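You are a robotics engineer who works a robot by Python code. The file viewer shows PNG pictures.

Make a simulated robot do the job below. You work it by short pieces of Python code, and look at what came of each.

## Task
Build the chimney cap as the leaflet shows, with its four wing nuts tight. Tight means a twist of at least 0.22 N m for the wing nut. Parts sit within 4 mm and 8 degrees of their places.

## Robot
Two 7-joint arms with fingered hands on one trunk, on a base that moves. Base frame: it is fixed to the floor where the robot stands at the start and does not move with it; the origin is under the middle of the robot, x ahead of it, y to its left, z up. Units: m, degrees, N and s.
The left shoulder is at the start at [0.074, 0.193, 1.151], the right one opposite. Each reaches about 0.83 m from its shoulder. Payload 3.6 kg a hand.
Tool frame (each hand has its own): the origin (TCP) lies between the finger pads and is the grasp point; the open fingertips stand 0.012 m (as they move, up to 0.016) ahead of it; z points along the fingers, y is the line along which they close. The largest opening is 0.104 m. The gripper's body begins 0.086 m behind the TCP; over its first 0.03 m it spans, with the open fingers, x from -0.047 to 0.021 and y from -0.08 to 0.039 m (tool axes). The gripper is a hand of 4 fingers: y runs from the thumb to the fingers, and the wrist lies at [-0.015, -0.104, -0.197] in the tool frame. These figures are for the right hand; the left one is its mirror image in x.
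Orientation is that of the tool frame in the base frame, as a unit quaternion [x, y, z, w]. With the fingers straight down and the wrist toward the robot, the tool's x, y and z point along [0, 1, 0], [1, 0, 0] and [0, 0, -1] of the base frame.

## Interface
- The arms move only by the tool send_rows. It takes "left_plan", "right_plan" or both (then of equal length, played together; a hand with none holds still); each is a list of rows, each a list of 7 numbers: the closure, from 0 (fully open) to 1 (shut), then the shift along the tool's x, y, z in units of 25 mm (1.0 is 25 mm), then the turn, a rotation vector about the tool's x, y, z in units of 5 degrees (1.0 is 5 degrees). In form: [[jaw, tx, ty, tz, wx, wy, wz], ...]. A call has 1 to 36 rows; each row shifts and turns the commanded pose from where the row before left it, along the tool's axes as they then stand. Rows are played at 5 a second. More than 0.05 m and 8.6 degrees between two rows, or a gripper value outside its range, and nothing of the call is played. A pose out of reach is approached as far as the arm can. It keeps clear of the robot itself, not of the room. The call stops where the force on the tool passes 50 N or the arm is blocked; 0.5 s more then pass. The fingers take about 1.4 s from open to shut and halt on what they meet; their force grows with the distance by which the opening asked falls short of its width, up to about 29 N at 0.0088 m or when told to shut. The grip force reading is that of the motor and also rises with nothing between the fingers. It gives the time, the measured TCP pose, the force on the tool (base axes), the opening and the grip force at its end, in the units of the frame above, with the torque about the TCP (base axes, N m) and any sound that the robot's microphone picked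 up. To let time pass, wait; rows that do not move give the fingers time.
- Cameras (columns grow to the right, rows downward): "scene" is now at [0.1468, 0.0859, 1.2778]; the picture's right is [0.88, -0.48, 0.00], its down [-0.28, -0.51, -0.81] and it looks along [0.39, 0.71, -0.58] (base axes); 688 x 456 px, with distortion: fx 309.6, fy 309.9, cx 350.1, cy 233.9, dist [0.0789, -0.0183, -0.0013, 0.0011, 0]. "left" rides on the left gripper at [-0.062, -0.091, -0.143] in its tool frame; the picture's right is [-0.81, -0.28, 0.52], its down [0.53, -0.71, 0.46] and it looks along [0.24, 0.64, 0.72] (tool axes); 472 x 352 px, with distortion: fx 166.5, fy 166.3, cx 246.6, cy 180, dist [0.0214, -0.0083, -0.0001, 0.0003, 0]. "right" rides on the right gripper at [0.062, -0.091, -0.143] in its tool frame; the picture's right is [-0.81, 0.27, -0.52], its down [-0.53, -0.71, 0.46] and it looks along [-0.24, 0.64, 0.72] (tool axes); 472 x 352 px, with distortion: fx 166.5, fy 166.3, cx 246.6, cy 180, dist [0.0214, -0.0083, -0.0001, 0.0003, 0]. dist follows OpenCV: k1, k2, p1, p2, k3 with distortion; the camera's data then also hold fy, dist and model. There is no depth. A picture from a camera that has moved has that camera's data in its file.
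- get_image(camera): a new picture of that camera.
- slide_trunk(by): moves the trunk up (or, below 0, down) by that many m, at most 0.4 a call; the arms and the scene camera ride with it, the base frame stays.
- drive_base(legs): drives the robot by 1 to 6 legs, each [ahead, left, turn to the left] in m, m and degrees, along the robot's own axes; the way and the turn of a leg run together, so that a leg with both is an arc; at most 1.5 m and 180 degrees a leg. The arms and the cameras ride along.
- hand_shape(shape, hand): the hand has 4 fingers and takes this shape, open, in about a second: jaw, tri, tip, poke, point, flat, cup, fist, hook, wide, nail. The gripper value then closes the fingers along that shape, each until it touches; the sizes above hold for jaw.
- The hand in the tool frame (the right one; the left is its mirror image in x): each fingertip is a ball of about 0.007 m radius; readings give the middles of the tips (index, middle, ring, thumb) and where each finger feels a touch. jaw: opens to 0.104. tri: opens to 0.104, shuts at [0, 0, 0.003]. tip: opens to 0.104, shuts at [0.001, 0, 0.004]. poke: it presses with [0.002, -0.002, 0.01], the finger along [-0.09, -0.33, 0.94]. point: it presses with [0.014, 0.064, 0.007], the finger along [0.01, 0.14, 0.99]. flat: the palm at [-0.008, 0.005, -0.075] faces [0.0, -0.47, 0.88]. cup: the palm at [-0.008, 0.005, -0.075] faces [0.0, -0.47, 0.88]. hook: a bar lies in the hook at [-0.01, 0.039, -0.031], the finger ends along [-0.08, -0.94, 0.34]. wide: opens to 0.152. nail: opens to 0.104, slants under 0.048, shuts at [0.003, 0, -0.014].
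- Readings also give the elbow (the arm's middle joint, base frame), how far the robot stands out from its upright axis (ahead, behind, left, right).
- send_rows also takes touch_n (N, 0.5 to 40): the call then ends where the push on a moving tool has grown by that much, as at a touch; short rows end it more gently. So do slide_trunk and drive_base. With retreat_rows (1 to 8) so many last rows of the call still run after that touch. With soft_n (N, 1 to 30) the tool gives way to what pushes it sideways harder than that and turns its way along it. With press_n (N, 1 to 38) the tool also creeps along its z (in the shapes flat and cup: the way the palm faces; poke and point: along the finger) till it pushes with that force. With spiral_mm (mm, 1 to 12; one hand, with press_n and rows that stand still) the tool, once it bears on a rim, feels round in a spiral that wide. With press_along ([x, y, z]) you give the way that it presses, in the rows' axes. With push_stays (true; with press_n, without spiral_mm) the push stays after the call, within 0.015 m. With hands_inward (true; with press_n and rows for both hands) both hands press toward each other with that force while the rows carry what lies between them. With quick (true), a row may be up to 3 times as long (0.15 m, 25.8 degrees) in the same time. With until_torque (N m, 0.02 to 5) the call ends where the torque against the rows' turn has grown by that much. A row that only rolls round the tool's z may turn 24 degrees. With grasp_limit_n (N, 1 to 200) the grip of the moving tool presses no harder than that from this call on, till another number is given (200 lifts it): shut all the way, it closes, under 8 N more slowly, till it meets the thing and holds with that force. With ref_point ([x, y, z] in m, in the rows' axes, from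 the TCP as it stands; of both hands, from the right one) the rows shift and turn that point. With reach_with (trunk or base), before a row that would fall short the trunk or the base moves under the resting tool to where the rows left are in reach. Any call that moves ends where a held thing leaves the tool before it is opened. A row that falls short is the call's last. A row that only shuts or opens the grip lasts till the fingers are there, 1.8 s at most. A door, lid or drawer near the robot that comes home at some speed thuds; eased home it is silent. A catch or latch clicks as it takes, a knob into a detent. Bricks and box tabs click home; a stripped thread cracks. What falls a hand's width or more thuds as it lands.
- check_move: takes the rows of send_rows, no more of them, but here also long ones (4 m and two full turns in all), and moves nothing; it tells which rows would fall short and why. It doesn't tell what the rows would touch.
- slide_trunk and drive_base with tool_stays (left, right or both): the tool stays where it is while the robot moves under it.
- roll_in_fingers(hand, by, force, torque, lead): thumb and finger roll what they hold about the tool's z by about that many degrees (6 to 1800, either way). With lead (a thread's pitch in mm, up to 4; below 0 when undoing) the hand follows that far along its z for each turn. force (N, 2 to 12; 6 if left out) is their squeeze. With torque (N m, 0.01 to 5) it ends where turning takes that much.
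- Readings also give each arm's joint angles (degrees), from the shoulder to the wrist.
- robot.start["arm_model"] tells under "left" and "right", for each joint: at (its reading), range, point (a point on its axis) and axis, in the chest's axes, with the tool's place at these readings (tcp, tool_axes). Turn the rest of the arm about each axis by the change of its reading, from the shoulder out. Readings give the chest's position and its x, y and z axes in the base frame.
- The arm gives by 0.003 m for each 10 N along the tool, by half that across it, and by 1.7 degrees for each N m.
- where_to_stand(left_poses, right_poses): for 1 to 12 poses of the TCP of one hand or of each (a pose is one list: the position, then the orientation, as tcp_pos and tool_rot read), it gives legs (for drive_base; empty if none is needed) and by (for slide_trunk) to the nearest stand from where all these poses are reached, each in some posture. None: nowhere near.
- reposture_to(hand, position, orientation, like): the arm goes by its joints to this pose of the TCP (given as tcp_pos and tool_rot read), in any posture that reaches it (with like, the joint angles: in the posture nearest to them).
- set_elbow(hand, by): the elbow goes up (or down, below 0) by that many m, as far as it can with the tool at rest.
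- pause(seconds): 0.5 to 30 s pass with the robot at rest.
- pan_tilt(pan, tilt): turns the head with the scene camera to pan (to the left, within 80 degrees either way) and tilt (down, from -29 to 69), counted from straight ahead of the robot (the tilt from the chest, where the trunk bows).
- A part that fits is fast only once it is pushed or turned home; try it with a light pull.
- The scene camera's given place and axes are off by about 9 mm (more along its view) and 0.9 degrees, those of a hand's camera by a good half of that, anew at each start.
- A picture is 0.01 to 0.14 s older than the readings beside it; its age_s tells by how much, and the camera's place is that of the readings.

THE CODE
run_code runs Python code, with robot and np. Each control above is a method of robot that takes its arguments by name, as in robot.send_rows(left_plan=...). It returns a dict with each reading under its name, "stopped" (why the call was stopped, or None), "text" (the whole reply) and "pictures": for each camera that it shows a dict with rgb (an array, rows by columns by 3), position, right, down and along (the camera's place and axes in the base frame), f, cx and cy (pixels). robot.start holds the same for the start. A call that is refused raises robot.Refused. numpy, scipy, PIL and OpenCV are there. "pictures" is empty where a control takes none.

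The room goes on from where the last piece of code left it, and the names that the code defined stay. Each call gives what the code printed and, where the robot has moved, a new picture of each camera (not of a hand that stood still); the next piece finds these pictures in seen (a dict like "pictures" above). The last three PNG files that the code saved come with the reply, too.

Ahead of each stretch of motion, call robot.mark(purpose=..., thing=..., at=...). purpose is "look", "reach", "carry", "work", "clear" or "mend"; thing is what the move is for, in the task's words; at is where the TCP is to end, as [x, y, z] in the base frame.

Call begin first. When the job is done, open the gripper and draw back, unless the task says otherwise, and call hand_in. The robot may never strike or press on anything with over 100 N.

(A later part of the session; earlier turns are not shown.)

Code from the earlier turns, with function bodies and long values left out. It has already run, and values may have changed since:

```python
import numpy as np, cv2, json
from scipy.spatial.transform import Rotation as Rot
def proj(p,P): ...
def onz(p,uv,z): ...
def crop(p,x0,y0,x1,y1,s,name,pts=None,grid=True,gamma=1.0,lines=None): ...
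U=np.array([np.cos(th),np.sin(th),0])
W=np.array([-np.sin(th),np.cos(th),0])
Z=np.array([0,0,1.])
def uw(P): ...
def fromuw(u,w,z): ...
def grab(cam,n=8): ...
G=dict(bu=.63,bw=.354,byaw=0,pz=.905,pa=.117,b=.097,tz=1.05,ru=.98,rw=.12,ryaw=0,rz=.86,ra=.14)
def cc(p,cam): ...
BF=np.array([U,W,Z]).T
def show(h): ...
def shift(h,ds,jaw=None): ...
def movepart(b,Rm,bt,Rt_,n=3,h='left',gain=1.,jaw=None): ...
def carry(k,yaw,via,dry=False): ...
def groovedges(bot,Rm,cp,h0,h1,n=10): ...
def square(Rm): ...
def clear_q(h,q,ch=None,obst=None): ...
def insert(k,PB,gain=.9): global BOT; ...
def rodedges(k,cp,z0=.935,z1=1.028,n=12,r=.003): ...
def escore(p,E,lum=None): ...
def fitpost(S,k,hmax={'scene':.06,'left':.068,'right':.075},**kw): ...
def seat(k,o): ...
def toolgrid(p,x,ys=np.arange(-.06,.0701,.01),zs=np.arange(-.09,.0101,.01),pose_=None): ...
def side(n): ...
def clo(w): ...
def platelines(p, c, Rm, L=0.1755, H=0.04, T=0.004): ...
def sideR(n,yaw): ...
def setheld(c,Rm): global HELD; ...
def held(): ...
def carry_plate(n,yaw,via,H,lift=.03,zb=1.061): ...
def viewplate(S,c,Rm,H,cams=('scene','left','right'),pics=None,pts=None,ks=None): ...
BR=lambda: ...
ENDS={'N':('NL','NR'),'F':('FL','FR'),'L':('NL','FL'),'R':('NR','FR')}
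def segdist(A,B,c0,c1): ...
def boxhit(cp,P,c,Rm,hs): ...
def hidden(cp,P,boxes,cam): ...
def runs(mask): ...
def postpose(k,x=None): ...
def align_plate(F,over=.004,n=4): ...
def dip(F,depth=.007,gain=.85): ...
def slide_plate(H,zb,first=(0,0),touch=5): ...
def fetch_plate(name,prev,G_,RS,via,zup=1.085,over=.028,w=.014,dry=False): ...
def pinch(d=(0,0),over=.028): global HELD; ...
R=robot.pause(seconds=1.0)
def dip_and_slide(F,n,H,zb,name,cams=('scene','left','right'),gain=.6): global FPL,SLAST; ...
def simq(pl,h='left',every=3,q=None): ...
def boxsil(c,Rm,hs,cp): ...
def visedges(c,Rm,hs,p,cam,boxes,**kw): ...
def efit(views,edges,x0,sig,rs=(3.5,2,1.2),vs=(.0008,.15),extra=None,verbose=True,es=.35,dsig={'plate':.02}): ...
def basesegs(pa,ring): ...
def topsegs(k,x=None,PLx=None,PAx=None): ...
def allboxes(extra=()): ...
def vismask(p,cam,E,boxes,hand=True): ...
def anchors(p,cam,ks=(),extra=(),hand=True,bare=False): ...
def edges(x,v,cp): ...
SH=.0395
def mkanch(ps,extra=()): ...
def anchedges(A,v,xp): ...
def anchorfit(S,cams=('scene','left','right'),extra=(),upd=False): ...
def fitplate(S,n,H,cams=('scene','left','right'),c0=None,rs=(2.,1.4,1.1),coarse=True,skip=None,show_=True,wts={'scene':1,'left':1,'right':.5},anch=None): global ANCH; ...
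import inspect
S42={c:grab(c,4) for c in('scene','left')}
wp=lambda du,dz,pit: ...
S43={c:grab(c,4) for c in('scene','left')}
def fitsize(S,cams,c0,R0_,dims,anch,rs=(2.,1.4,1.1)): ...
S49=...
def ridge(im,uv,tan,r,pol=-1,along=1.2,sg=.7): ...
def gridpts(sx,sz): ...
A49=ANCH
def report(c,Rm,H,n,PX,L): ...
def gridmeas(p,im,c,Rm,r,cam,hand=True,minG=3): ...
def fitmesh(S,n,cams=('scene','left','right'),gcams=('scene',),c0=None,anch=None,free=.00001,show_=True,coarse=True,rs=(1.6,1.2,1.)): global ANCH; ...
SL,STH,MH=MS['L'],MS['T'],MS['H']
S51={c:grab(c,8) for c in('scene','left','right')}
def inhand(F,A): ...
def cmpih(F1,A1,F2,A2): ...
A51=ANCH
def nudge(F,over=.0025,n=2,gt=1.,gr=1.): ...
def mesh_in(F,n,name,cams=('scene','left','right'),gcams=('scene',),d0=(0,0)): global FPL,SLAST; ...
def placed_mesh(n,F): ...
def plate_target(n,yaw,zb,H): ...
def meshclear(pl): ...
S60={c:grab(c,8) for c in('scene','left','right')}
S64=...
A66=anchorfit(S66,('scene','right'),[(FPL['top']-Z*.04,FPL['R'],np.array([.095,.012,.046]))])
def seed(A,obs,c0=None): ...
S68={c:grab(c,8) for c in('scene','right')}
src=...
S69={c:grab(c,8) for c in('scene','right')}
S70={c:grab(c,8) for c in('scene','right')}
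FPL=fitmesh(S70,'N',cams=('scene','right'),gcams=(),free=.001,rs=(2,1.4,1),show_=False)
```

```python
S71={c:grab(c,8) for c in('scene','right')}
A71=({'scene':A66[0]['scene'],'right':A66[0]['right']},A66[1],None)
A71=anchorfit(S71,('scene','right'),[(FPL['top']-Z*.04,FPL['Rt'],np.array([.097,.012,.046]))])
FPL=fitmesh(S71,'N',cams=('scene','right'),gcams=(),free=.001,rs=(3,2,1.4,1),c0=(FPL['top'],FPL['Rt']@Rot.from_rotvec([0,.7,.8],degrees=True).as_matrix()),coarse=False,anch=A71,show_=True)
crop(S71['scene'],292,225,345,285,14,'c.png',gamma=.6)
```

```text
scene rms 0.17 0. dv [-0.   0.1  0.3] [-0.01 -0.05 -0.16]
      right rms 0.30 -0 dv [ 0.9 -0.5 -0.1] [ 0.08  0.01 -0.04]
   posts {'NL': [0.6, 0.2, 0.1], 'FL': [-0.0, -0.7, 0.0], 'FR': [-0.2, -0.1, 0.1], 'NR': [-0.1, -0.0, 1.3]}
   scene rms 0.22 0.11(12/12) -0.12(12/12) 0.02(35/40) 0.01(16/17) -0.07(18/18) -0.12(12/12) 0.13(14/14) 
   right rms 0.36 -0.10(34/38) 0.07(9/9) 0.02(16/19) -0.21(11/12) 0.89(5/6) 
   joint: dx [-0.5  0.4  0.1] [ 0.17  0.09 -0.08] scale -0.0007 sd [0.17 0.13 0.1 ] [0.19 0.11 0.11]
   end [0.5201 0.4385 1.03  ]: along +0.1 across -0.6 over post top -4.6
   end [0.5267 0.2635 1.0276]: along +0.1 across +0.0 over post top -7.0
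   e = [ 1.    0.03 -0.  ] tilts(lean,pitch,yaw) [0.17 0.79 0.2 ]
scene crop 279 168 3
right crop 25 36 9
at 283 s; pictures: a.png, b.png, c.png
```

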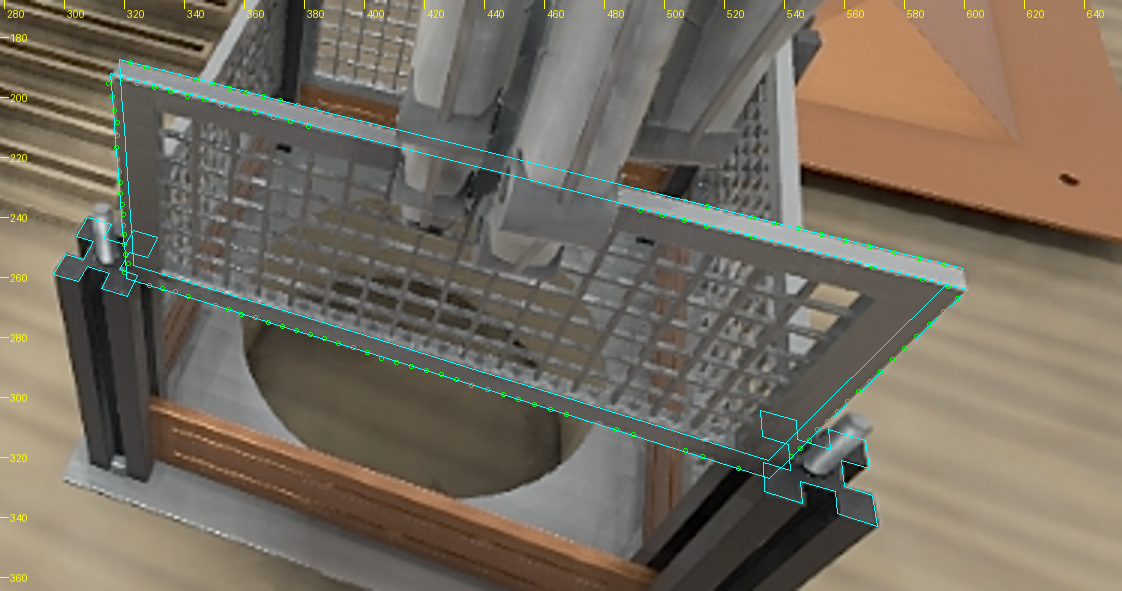

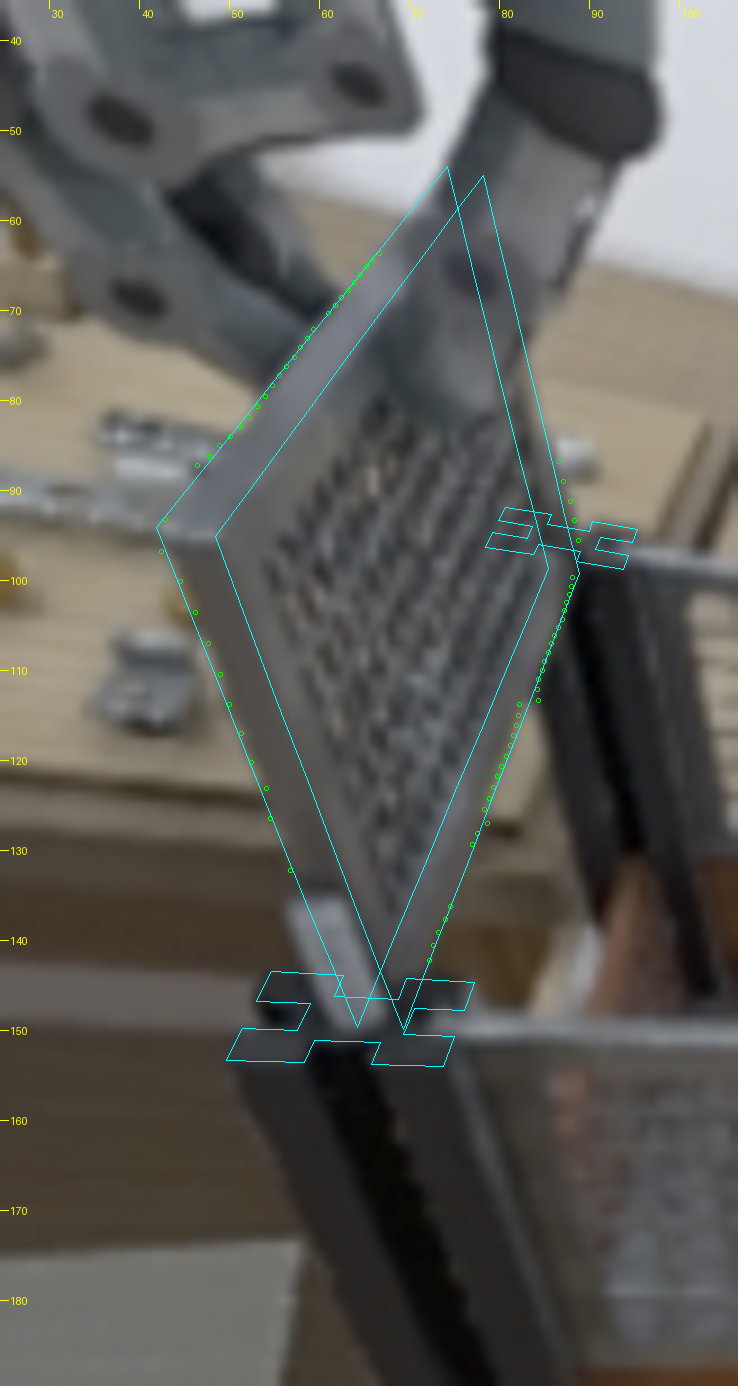

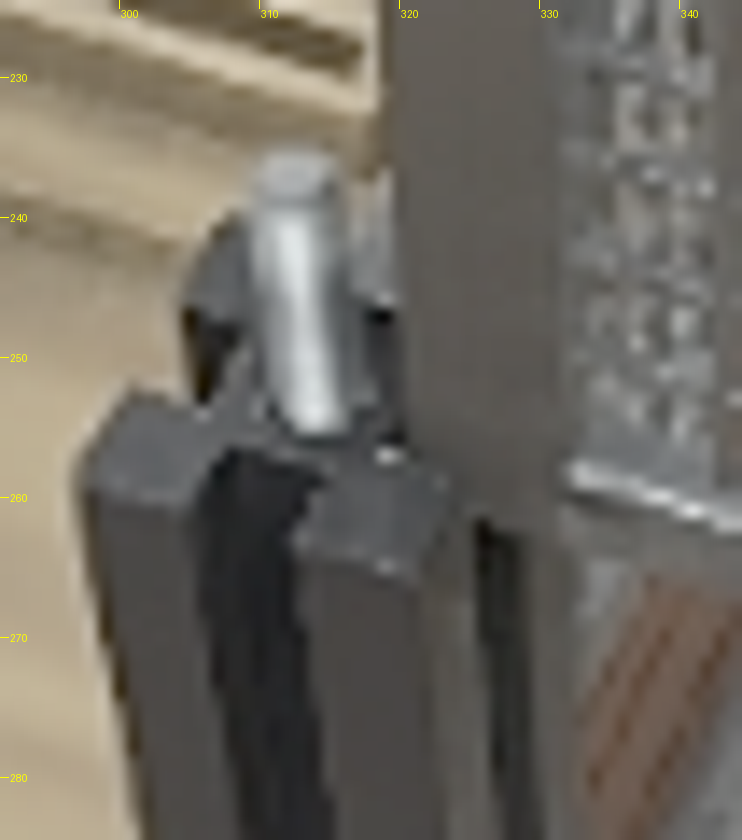

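```python
setheld(FPL['top'],FPL['R'])
slide_plate(MH,G['pz']+SH)
S72={c:grab(c,6) for c in('scene','right')}
viewplate(S72,side('N')+Z*(G['pz']+SH+MH),FPL['Rt'],MH,ks=ENDS['N'],cams=('scene','right'))
```

```text
t=286.8 stop=stopped in row 9 (left hand): the force on the tool changed by as much as was asked; the commanded pose now lies on the row's line, as far along as the tool got left uw=[0.5223 0.3547 1.0258] F(uwz)=[0.9 1.  0.5] T=[-0.03 -0.01  0.02] w=0.0016 ff=20.1 q=[117.7, 26.5, -76.6, 103.8, 135.3, -105.0, -85.6]
    left_touch: [[-0.0061, 0.0021, 0.0032], [0.0102, 0.0031, 0.0028], -, [0.0025, -0.0034, 0.0029]]
   elbow [0.56  0.615 1.15 ] wrist [0.646 0.346 1.214] axis-to-rod {'NL': 0.154, 'FL': 0.166, 'FR': 0.192, 'NR': 0.218}
   lower edge over its seat mm -0.6
scene crop 288 235 4
right crop 47 78 9
at 287 s; pictures: scene, left, a.png, b.png
```

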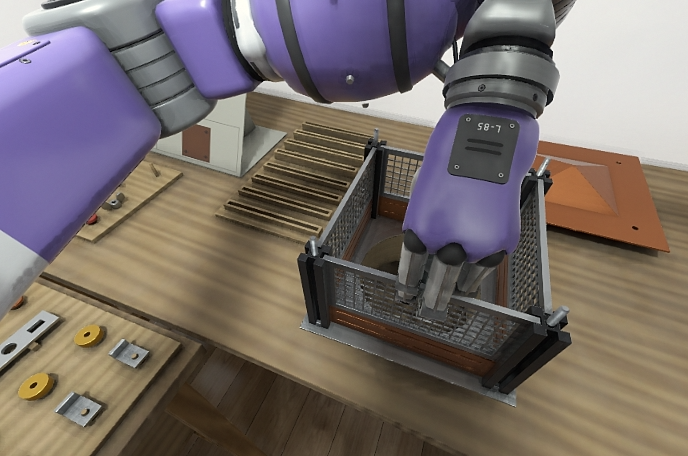

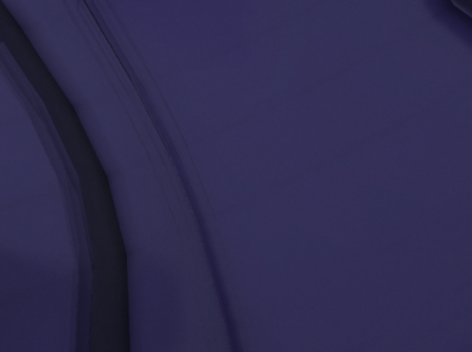

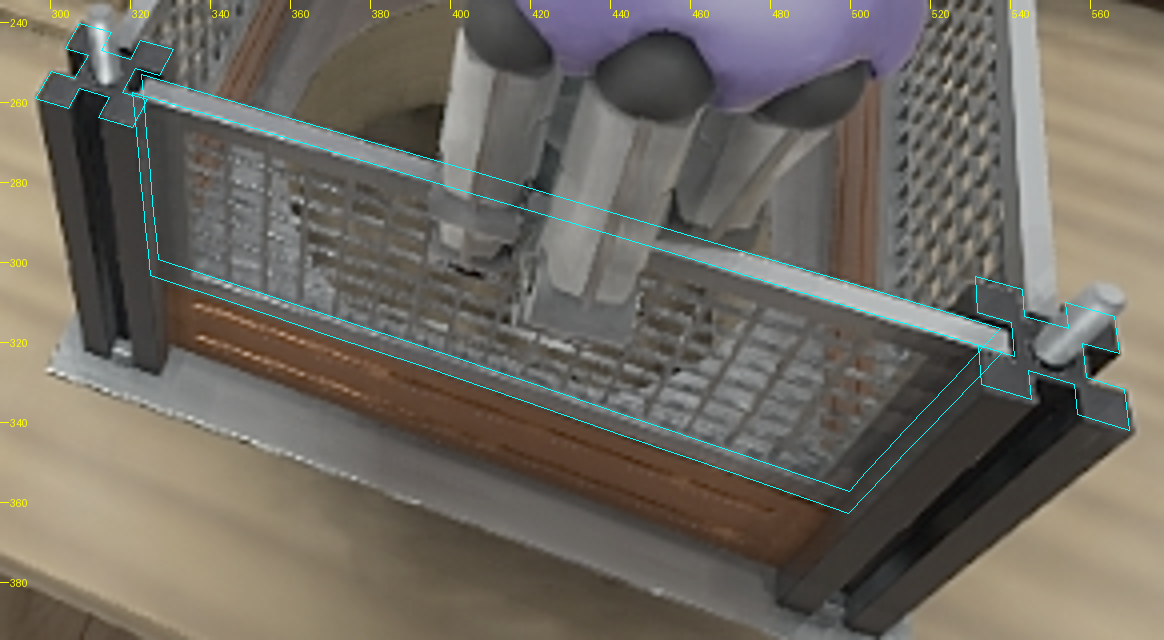

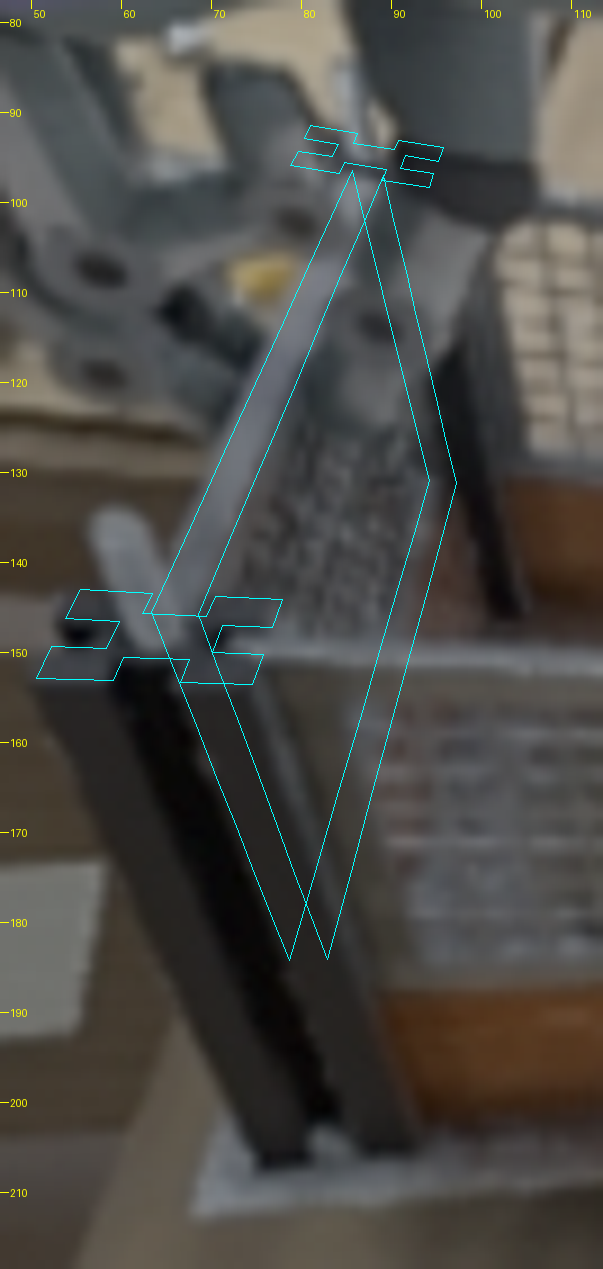

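```python
placed_mesh('N',FPL)
print(R['text'])
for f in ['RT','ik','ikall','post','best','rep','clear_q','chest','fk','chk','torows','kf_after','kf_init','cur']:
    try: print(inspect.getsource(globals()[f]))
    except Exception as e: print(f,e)
print(robot.start['arm_model']['right'])
```

```text
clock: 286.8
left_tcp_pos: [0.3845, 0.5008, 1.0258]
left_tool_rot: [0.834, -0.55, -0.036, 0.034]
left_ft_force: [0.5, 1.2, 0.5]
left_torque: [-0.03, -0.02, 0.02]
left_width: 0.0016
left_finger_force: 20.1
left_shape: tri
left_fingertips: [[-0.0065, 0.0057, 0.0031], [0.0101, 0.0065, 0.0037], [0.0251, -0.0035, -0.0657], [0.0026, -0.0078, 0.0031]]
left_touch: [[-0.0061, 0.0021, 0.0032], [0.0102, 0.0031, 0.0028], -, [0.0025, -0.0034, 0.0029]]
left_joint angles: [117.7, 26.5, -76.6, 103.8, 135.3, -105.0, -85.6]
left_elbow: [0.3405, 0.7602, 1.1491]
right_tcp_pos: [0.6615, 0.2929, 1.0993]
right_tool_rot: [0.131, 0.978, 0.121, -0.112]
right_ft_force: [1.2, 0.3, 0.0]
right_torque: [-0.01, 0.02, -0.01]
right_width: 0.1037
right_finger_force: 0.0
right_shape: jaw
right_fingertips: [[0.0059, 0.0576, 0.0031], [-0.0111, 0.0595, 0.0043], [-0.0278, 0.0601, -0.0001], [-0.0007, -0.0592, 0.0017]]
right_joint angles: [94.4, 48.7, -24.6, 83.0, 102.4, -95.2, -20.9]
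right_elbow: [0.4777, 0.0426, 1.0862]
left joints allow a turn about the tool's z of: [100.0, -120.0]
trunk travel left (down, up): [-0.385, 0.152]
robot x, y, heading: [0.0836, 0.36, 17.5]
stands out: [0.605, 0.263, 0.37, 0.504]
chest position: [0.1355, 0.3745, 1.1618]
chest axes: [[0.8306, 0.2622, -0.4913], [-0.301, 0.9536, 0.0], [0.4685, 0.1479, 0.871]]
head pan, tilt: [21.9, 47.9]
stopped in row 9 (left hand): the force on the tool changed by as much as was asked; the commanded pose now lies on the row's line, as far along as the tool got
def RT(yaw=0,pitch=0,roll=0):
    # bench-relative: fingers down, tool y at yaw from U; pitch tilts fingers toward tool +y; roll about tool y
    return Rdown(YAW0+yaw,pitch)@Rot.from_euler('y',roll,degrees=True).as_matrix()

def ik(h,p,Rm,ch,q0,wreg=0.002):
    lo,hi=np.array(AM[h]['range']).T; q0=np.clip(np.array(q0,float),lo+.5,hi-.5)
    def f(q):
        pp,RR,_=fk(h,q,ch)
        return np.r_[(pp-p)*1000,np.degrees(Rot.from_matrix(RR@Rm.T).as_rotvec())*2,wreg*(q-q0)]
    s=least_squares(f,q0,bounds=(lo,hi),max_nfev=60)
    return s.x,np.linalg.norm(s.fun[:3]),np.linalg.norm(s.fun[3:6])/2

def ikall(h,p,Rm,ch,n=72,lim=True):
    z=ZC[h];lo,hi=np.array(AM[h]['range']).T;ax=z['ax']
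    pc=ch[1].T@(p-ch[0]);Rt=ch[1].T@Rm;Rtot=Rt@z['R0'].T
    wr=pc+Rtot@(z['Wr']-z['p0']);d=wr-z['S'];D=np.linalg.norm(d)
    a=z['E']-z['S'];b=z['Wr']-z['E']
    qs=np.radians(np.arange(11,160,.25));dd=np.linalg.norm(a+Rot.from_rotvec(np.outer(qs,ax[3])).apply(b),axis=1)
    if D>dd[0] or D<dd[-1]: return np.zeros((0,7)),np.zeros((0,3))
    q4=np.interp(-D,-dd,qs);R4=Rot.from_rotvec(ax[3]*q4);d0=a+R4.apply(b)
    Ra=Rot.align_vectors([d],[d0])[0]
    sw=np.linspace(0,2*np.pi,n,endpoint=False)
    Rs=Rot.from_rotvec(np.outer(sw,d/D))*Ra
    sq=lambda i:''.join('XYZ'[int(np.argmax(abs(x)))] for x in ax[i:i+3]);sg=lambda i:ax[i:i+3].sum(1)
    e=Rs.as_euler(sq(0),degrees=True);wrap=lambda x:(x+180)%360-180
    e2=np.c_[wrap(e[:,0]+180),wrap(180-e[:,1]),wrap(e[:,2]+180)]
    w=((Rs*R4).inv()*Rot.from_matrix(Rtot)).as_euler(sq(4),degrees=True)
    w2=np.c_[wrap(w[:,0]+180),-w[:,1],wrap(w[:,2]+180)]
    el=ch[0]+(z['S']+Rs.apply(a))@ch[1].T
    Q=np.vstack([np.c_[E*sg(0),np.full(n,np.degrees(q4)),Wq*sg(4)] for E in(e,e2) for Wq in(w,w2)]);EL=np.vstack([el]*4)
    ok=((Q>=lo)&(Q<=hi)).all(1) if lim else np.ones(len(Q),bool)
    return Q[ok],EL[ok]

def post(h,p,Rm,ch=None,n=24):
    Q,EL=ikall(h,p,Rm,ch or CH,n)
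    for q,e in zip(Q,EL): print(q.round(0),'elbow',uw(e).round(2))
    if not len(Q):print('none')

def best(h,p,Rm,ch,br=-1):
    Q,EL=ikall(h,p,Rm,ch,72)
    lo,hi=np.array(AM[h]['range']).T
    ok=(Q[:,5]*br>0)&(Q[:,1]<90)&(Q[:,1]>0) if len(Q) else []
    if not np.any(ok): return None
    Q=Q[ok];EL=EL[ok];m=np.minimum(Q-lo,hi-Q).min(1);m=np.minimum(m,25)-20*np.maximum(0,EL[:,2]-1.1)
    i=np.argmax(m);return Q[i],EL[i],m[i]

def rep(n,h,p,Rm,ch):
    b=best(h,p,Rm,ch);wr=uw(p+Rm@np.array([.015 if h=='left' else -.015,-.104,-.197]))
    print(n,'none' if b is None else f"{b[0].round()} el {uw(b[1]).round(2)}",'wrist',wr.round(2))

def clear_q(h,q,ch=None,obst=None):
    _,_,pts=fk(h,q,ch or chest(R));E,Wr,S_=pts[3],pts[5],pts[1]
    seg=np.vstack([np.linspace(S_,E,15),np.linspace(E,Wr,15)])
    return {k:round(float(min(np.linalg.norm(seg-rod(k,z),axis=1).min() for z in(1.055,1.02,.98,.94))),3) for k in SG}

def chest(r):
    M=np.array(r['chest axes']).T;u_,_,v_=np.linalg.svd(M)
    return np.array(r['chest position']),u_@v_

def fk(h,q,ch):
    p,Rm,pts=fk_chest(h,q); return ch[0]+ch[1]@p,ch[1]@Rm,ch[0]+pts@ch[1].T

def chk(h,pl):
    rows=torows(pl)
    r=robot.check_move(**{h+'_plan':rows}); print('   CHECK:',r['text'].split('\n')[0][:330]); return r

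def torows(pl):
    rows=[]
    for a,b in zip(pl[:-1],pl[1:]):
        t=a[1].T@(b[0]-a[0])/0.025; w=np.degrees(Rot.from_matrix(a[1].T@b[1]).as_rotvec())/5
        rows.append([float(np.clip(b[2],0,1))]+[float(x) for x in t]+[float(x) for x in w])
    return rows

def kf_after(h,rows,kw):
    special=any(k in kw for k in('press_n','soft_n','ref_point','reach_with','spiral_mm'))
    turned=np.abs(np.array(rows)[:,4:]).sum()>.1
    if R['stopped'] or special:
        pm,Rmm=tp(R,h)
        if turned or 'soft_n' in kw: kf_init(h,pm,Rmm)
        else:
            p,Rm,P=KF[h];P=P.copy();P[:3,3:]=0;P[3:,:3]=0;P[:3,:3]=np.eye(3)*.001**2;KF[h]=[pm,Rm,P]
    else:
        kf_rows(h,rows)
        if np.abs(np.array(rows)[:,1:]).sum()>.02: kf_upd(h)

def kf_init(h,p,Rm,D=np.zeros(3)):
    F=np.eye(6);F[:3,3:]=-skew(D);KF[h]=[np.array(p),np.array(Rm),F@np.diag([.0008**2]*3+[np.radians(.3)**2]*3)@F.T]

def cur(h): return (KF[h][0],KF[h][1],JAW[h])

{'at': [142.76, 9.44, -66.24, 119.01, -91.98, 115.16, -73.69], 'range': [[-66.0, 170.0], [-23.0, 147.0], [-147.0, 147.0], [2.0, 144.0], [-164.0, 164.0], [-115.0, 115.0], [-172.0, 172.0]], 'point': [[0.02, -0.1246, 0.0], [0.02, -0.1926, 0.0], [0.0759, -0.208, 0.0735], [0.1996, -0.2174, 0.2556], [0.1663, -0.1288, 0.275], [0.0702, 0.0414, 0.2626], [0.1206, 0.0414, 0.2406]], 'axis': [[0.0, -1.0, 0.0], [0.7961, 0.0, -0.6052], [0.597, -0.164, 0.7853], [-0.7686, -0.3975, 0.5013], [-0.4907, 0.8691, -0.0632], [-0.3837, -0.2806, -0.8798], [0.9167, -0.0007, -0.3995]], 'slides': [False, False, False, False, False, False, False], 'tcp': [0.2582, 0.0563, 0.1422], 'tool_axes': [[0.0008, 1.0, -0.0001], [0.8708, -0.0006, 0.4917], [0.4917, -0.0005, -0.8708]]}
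at 287 s; pictures: none, as the robot has not moved
```

```python
ROOF=dict(c=fromuw(.9623,.1583,.881),yaw=-.6,h=.1316)
def roofR(yaw): return BF@Rot.from_euler('z',yaw,degrees=True).as_matrix()
def rooflines(p,c,Rm,h=.1316):
    sq=[c+Rm@np.array([a*h,b*h,0]) for a,b in((1,1),(1,-1),(-1,-1),(-1,1),(1,1))]
    L=[proj(p,np.linspace(a,b,12)) for a,b in zip(sq[:-1],sq[1:])]
    t=np.linspace(0,2*np.pi,17)
    for a in(1,-1):
        for b in(1,-1): L.append(proj(p,c+np.c_[a*.095+.004*np.cos(t),b*.095+.004*np.sin(t),0*t]@Rm.T))
    return L
crop(S64['scene'],470,120,688,270,6,'a.png',gamma=.6)
crop(S42['left'],360,0,472,80,12,'b.png',gamma=.6)
crop(S72['right'],0,0,472,352,3,'c.png',gamma=.8)
print(uw(cc(S42['left'],'left')['position']),uw(cc(S72['right'],'right')['position']))
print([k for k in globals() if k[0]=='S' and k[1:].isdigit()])
```

```text
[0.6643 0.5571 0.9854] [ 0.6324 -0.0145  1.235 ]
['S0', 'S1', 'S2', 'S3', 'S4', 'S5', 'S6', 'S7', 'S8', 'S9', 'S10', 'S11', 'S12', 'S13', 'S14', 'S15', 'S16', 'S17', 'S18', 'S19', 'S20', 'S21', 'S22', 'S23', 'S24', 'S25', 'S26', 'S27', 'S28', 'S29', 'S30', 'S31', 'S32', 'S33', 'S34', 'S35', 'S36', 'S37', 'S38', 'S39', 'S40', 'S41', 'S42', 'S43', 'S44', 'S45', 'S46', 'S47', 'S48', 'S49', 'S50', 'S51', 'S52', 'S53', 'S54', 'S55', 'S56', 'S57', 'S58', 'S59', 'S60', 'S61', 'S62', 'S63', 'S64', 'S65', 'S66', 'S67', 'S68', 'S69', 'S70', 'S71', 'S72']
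at 287 s; pictures: a.png, b.png, c.png
```

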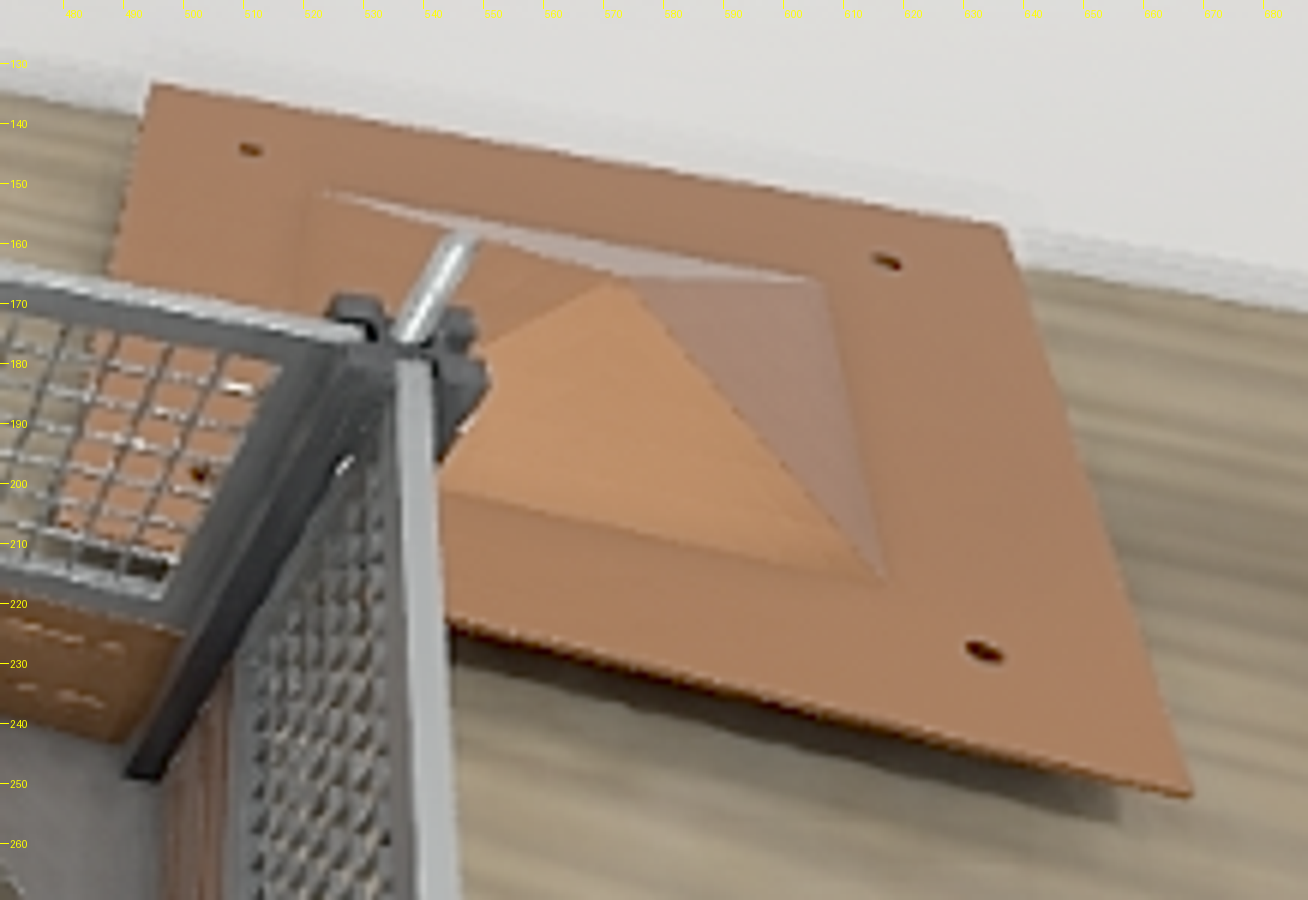

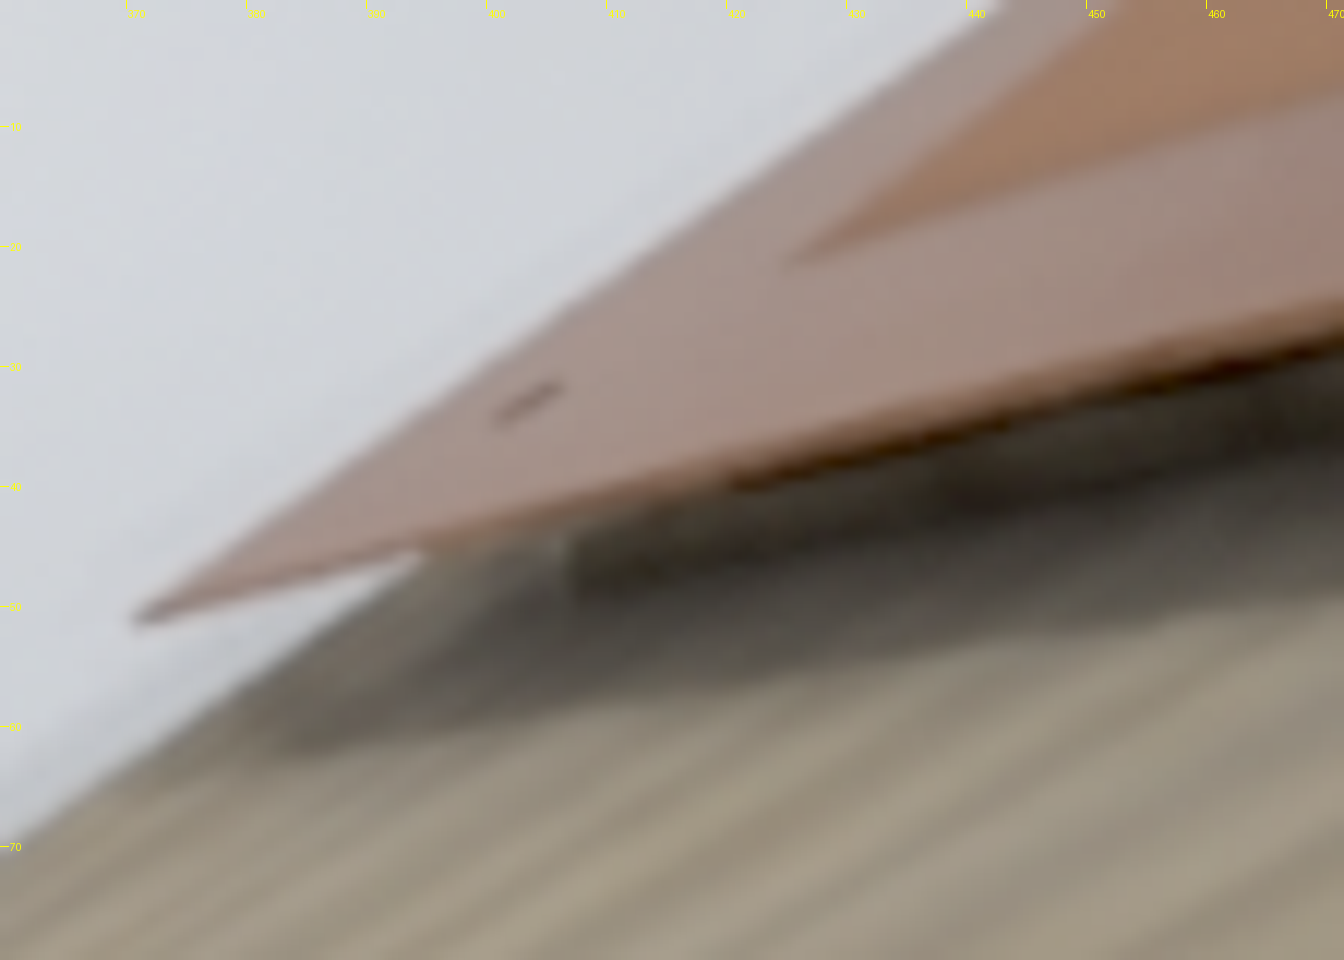

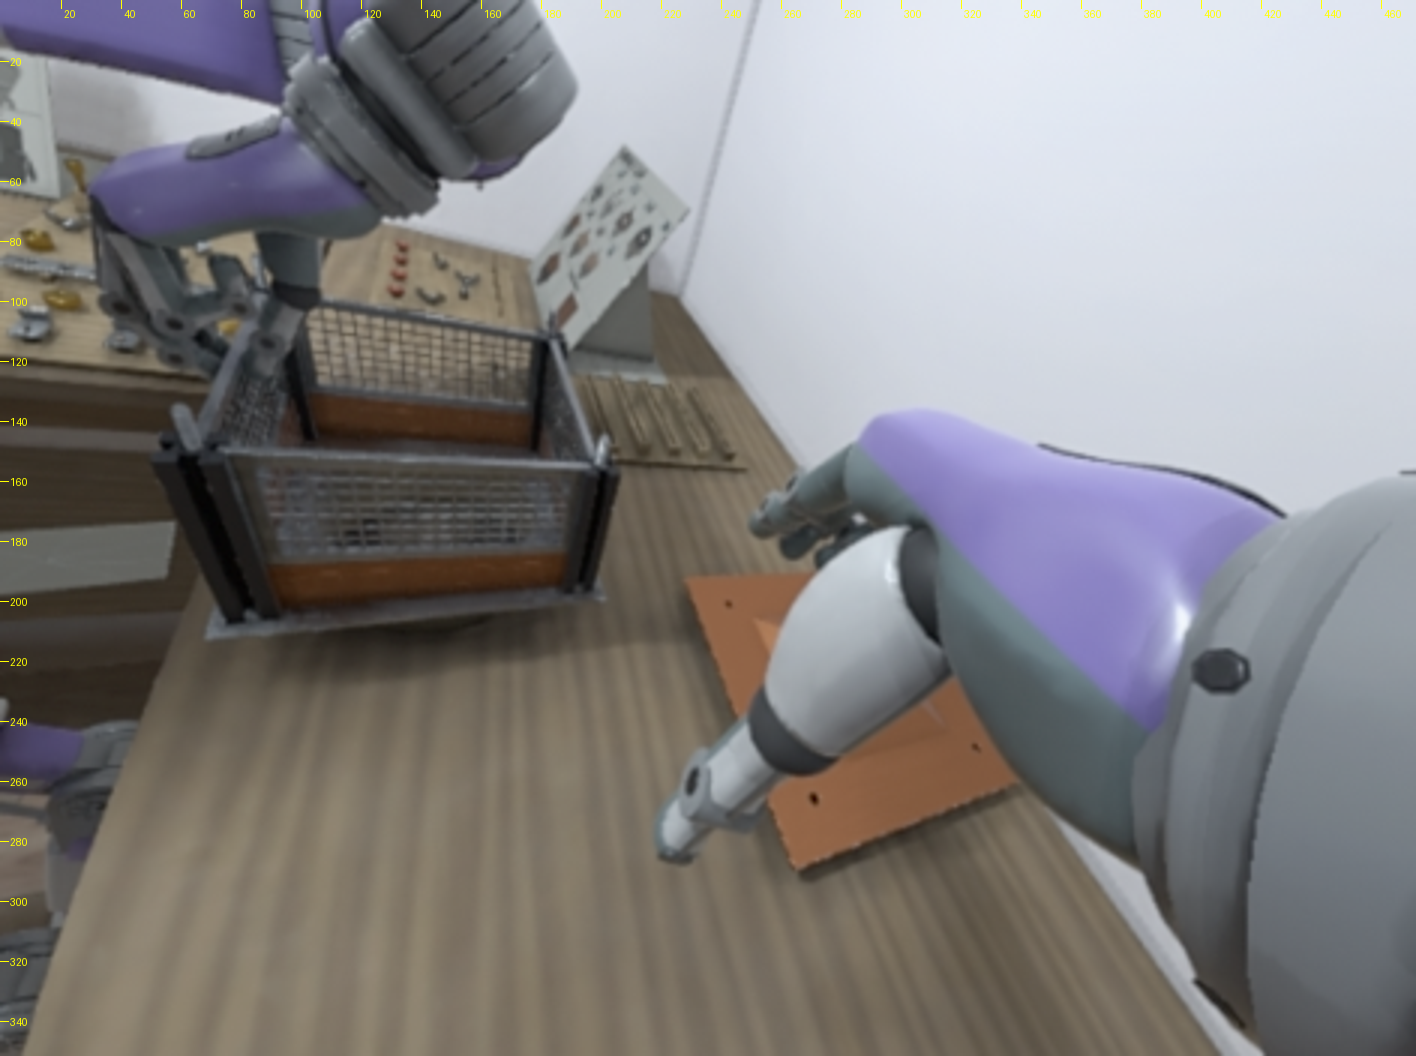

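```python
p=cc(S42['left'],'left')
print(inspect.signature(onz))
for nm,px in(('block far-left foot',(407,49.3)),('block foot along',(440,43.5)),('block foot along',(470,36.5)),('shadow corner',(384,62.5)),('shadow edge',(440,53))): print(nm,uw(onz(p,px,.852)).round(4))
print('roof far-left top',uw(onz(p,(370.5,51),.881)).round(4))
def roofedges(x,v,cp):
    c=fromuw(x[0],x[1],x[2]);Rm=roofR(np.degrees(x[3]));h=x[4];o=[]
    for i,(a,b) in enumerate((((1,1),(1,-1)),((1,-1),(-1,-1)),((-1,-1),(-1,1)),((-1,1),(1,1)))):
        if i not in RE[v]: continue
        t0,t1=RE[v][i];A=c+Rm@np.array([a[0]*h,a[1]*h,0]);B=c+Rm@np.array([b[0]*h,b[1]*h,0]);n=(A+B)/2-c;n/=np.linalg.norm(n)
        if (cp-(A+B)/2)@n>0: A=A-Z*x[5];B=B-Z*x[5]
        o.append((A+(B-A)*t0,A+(B-A)*t1,20,-n,0,None))
    return o
full=(.04,.96)
RV={'s':cc(S64['scene'],'scene'),'l49':A49[0]['left'],'l51':A51[0]['left'],'l42':p,'r':cc(S72['right'],'right'),'l43':cc(S43['left'],'left'),'l60':cc(S60['left'],'left')}
for k,S_,c_ in(('s',S64,'scene'),('l49',S49,'left'),('l51',S51,'left'),('l42',S42,'left'),('r',S72,'right'),('l43',S43,'left'),('l60',S60,'left')): RV[k]=dict(RV[k],f32=S_[c_]['f32'],rgb=S_[c_]['rgb'])
RE={'s':{0:full,1:full,2:(.02,.5),3:(.62,.98)},'l49':{0:full,1:full,2:(.04,.7),3:(.3,.96)},'l51':{0:full,1:full,2:(.04,.7),3:(.3,.96)},'l42':{0:(.03,.3),3:(.75,.98)},'r':{1:(.3,.96),2:(.02,.12),3:(.03,.35)},'l43':{0:(.03,.2),3:(.8,.98)},'l60':{3:(.05,.95),0:(.03,.5)}}
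x,sd,VV,pts=efit(RV,roofedges,[.9623,.1583,.881,np.radians(-.6),.1316,.003],[.01,.01,.01,.05,.005,.001],rs=(3,2,1.2),vs=(.0006,.12))
print(x.round(4),np.degrees(x[3]),sd.round(4))
XR=x
for k,fn,b in(('l49','a.png',(260,70,440,190,7)),('l42','b.png',(360,0,472,80,11)),('s','c.png',(470,120,688,270,6))):
    crop(RV[k],*b,fn,gamma=.7,lines=rooflines(VV[k],fromuw(*x[:3]),roofR(np.degrees(x[3])),x[4]),pts=pts[k])
```

```text
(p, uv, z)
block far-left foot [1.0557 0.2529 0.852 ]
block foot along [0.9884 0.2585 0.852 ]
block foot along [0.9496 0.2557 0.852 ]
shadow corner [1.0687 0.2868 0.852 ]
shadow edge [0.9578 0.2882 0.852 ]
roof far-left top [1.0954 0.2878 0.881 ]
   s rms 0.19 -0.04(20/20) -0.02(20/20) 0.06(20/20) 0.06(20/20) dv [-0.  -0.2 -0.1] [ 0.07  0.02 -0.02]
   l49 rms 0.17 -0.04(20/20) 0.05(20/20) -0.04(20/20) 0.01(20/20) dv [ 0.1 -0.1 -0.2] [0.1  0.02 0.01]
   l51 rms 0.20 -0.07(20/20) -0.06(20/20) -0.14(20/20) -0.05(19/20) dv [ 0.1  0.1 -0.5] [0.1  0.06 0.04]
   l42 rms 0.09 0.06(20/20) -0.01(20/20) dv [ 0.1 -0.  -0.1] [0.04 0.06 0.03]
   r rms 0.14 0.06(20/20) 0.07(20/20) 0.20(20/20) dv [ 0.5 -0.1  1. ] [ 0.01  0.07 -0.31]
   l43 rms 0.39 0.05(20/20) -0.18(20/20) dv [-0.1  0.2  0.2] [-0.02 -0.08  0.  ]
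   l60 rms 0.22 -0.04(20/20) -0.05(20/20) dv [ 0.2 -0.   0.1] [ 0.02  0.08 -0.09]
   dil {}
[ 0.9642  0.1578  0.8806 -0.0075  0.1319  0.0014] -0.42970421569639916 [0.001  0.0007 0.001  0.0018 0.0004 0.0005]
at 287 s; pictures: a.png, b.png, c.png
```

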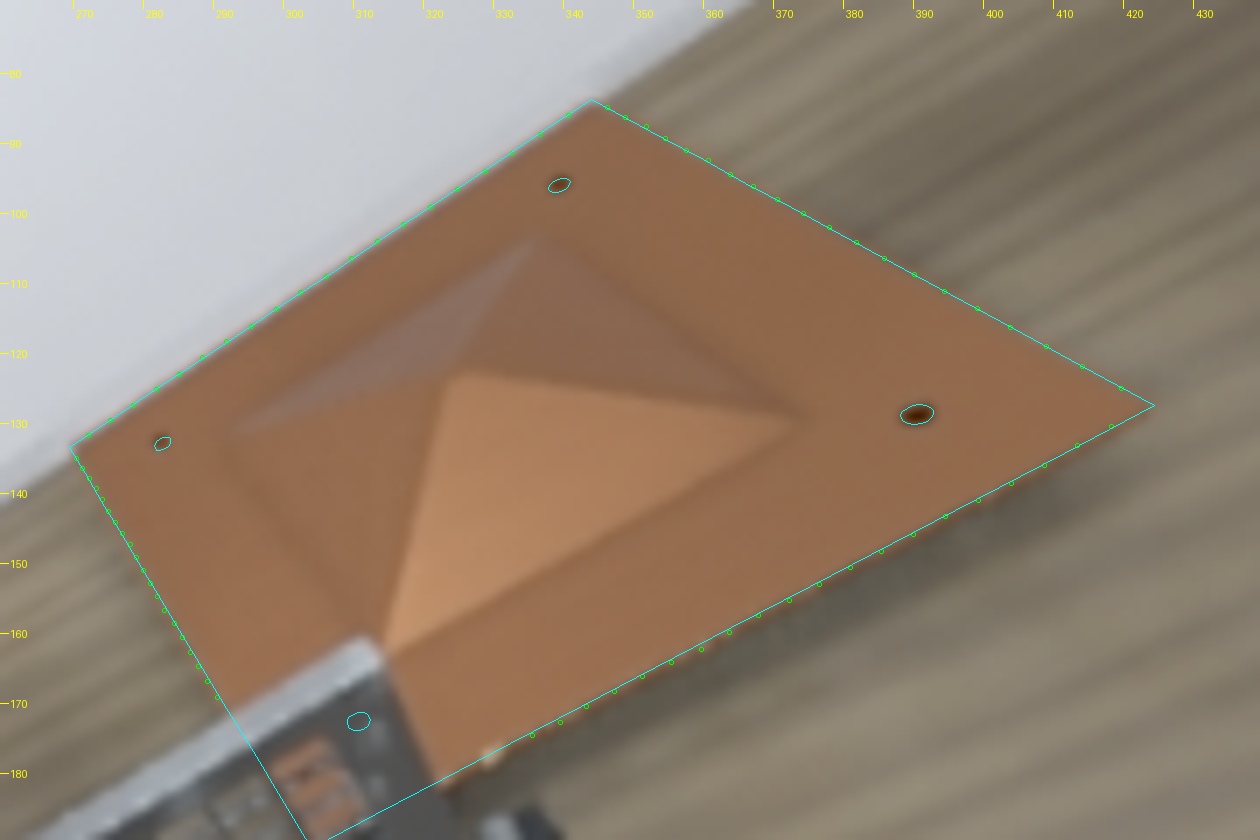

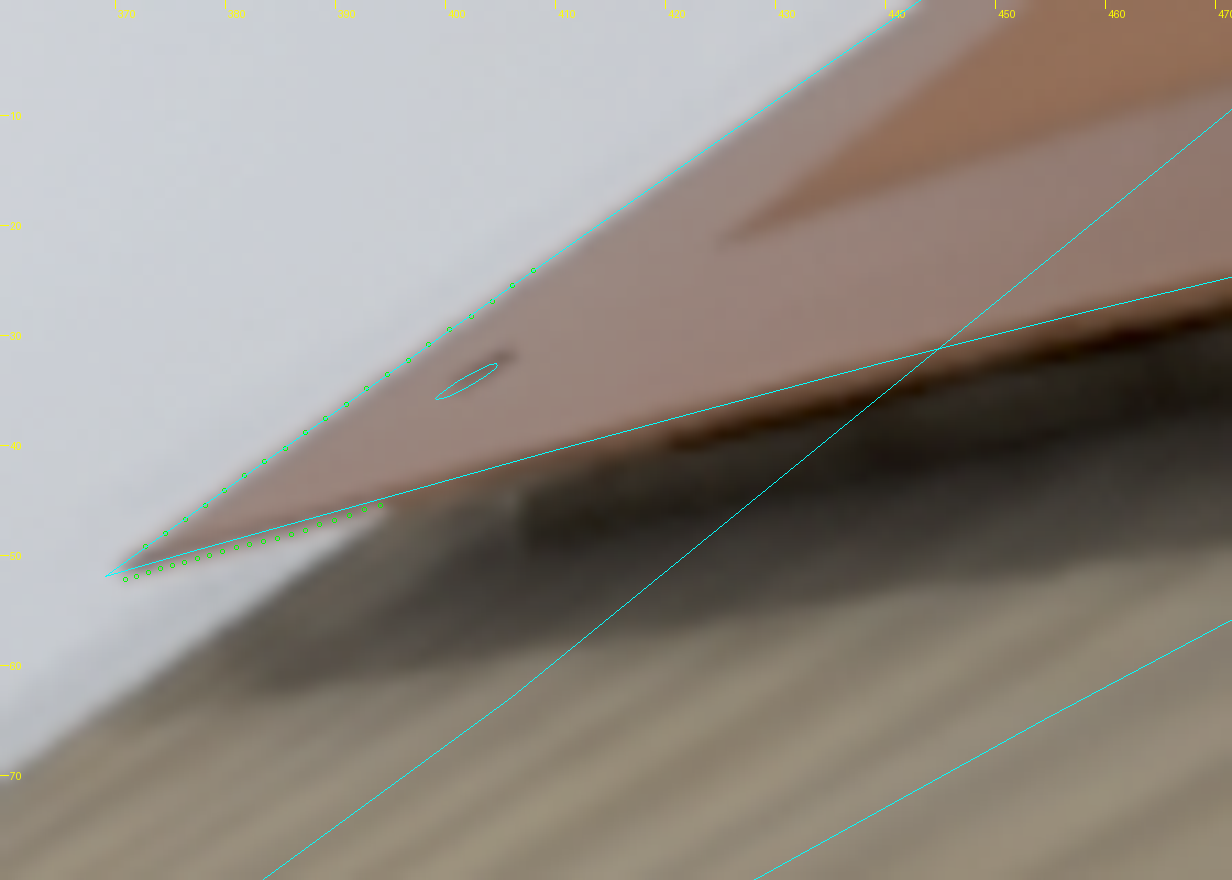

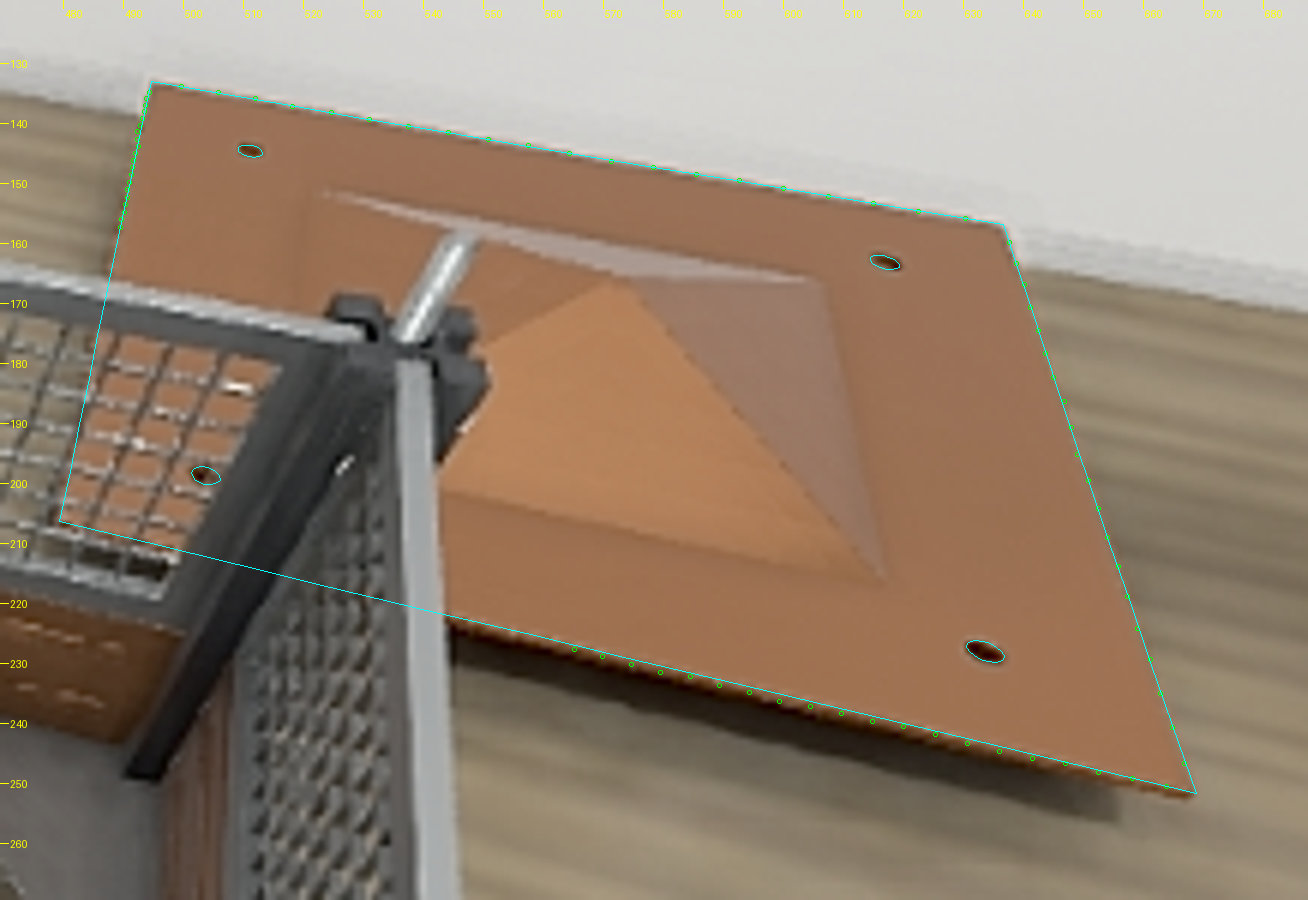

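```python
c=fromuw(*XR[:3])
L=[]
for k in sorted([k for k in globals() if k[0]=='S' and k[1:].isdigit()],key=lambda s:int(s[1:])):
    S_=globals()[k]
    if isinstance(S_,dict):
        for cam in('left','right'):
            if cam in S_ and 'position' in S_[cam]:
                p=cc(S_[cam],cam);q=c+W*.13;d=q-p['position'];uv=np.ravel(proj(p,q))
                if d@p['along']>0 and 0<uv[0]<472 and 0<uv[1]<352:
                    el=np.degrees(np.arcsin(-d[2]/np.linalg.norm(d)))
                    if el<27: L.append((round(el),k,cam,uv.round().tolist(),uw(p['position']).round(2).tolist()))
print(*sorted(L),sep='\n')
crop(S42['left'],395,15,472,60,18,'a.png',gamma=.45)
crop(S64['scene'],540,212,675,265,10,'b.png',gamma=.45)
```

```text
(15, 'S42', 'left', [433.0, 34.0], [0.66, 0.56, 0.99])
(18, 'S41', 'left', [436.0, 53.0], [0.67, 0.56, 1.01])
(24, 'S38', 'left', [402.0, 10.0], [0.67, 0.56, 1.06])
(24, 'S8', 'left', [239.0, 207.0], [0.57, 0.54, 1.09])
at 287 s; pictures: a.png, b.png
```

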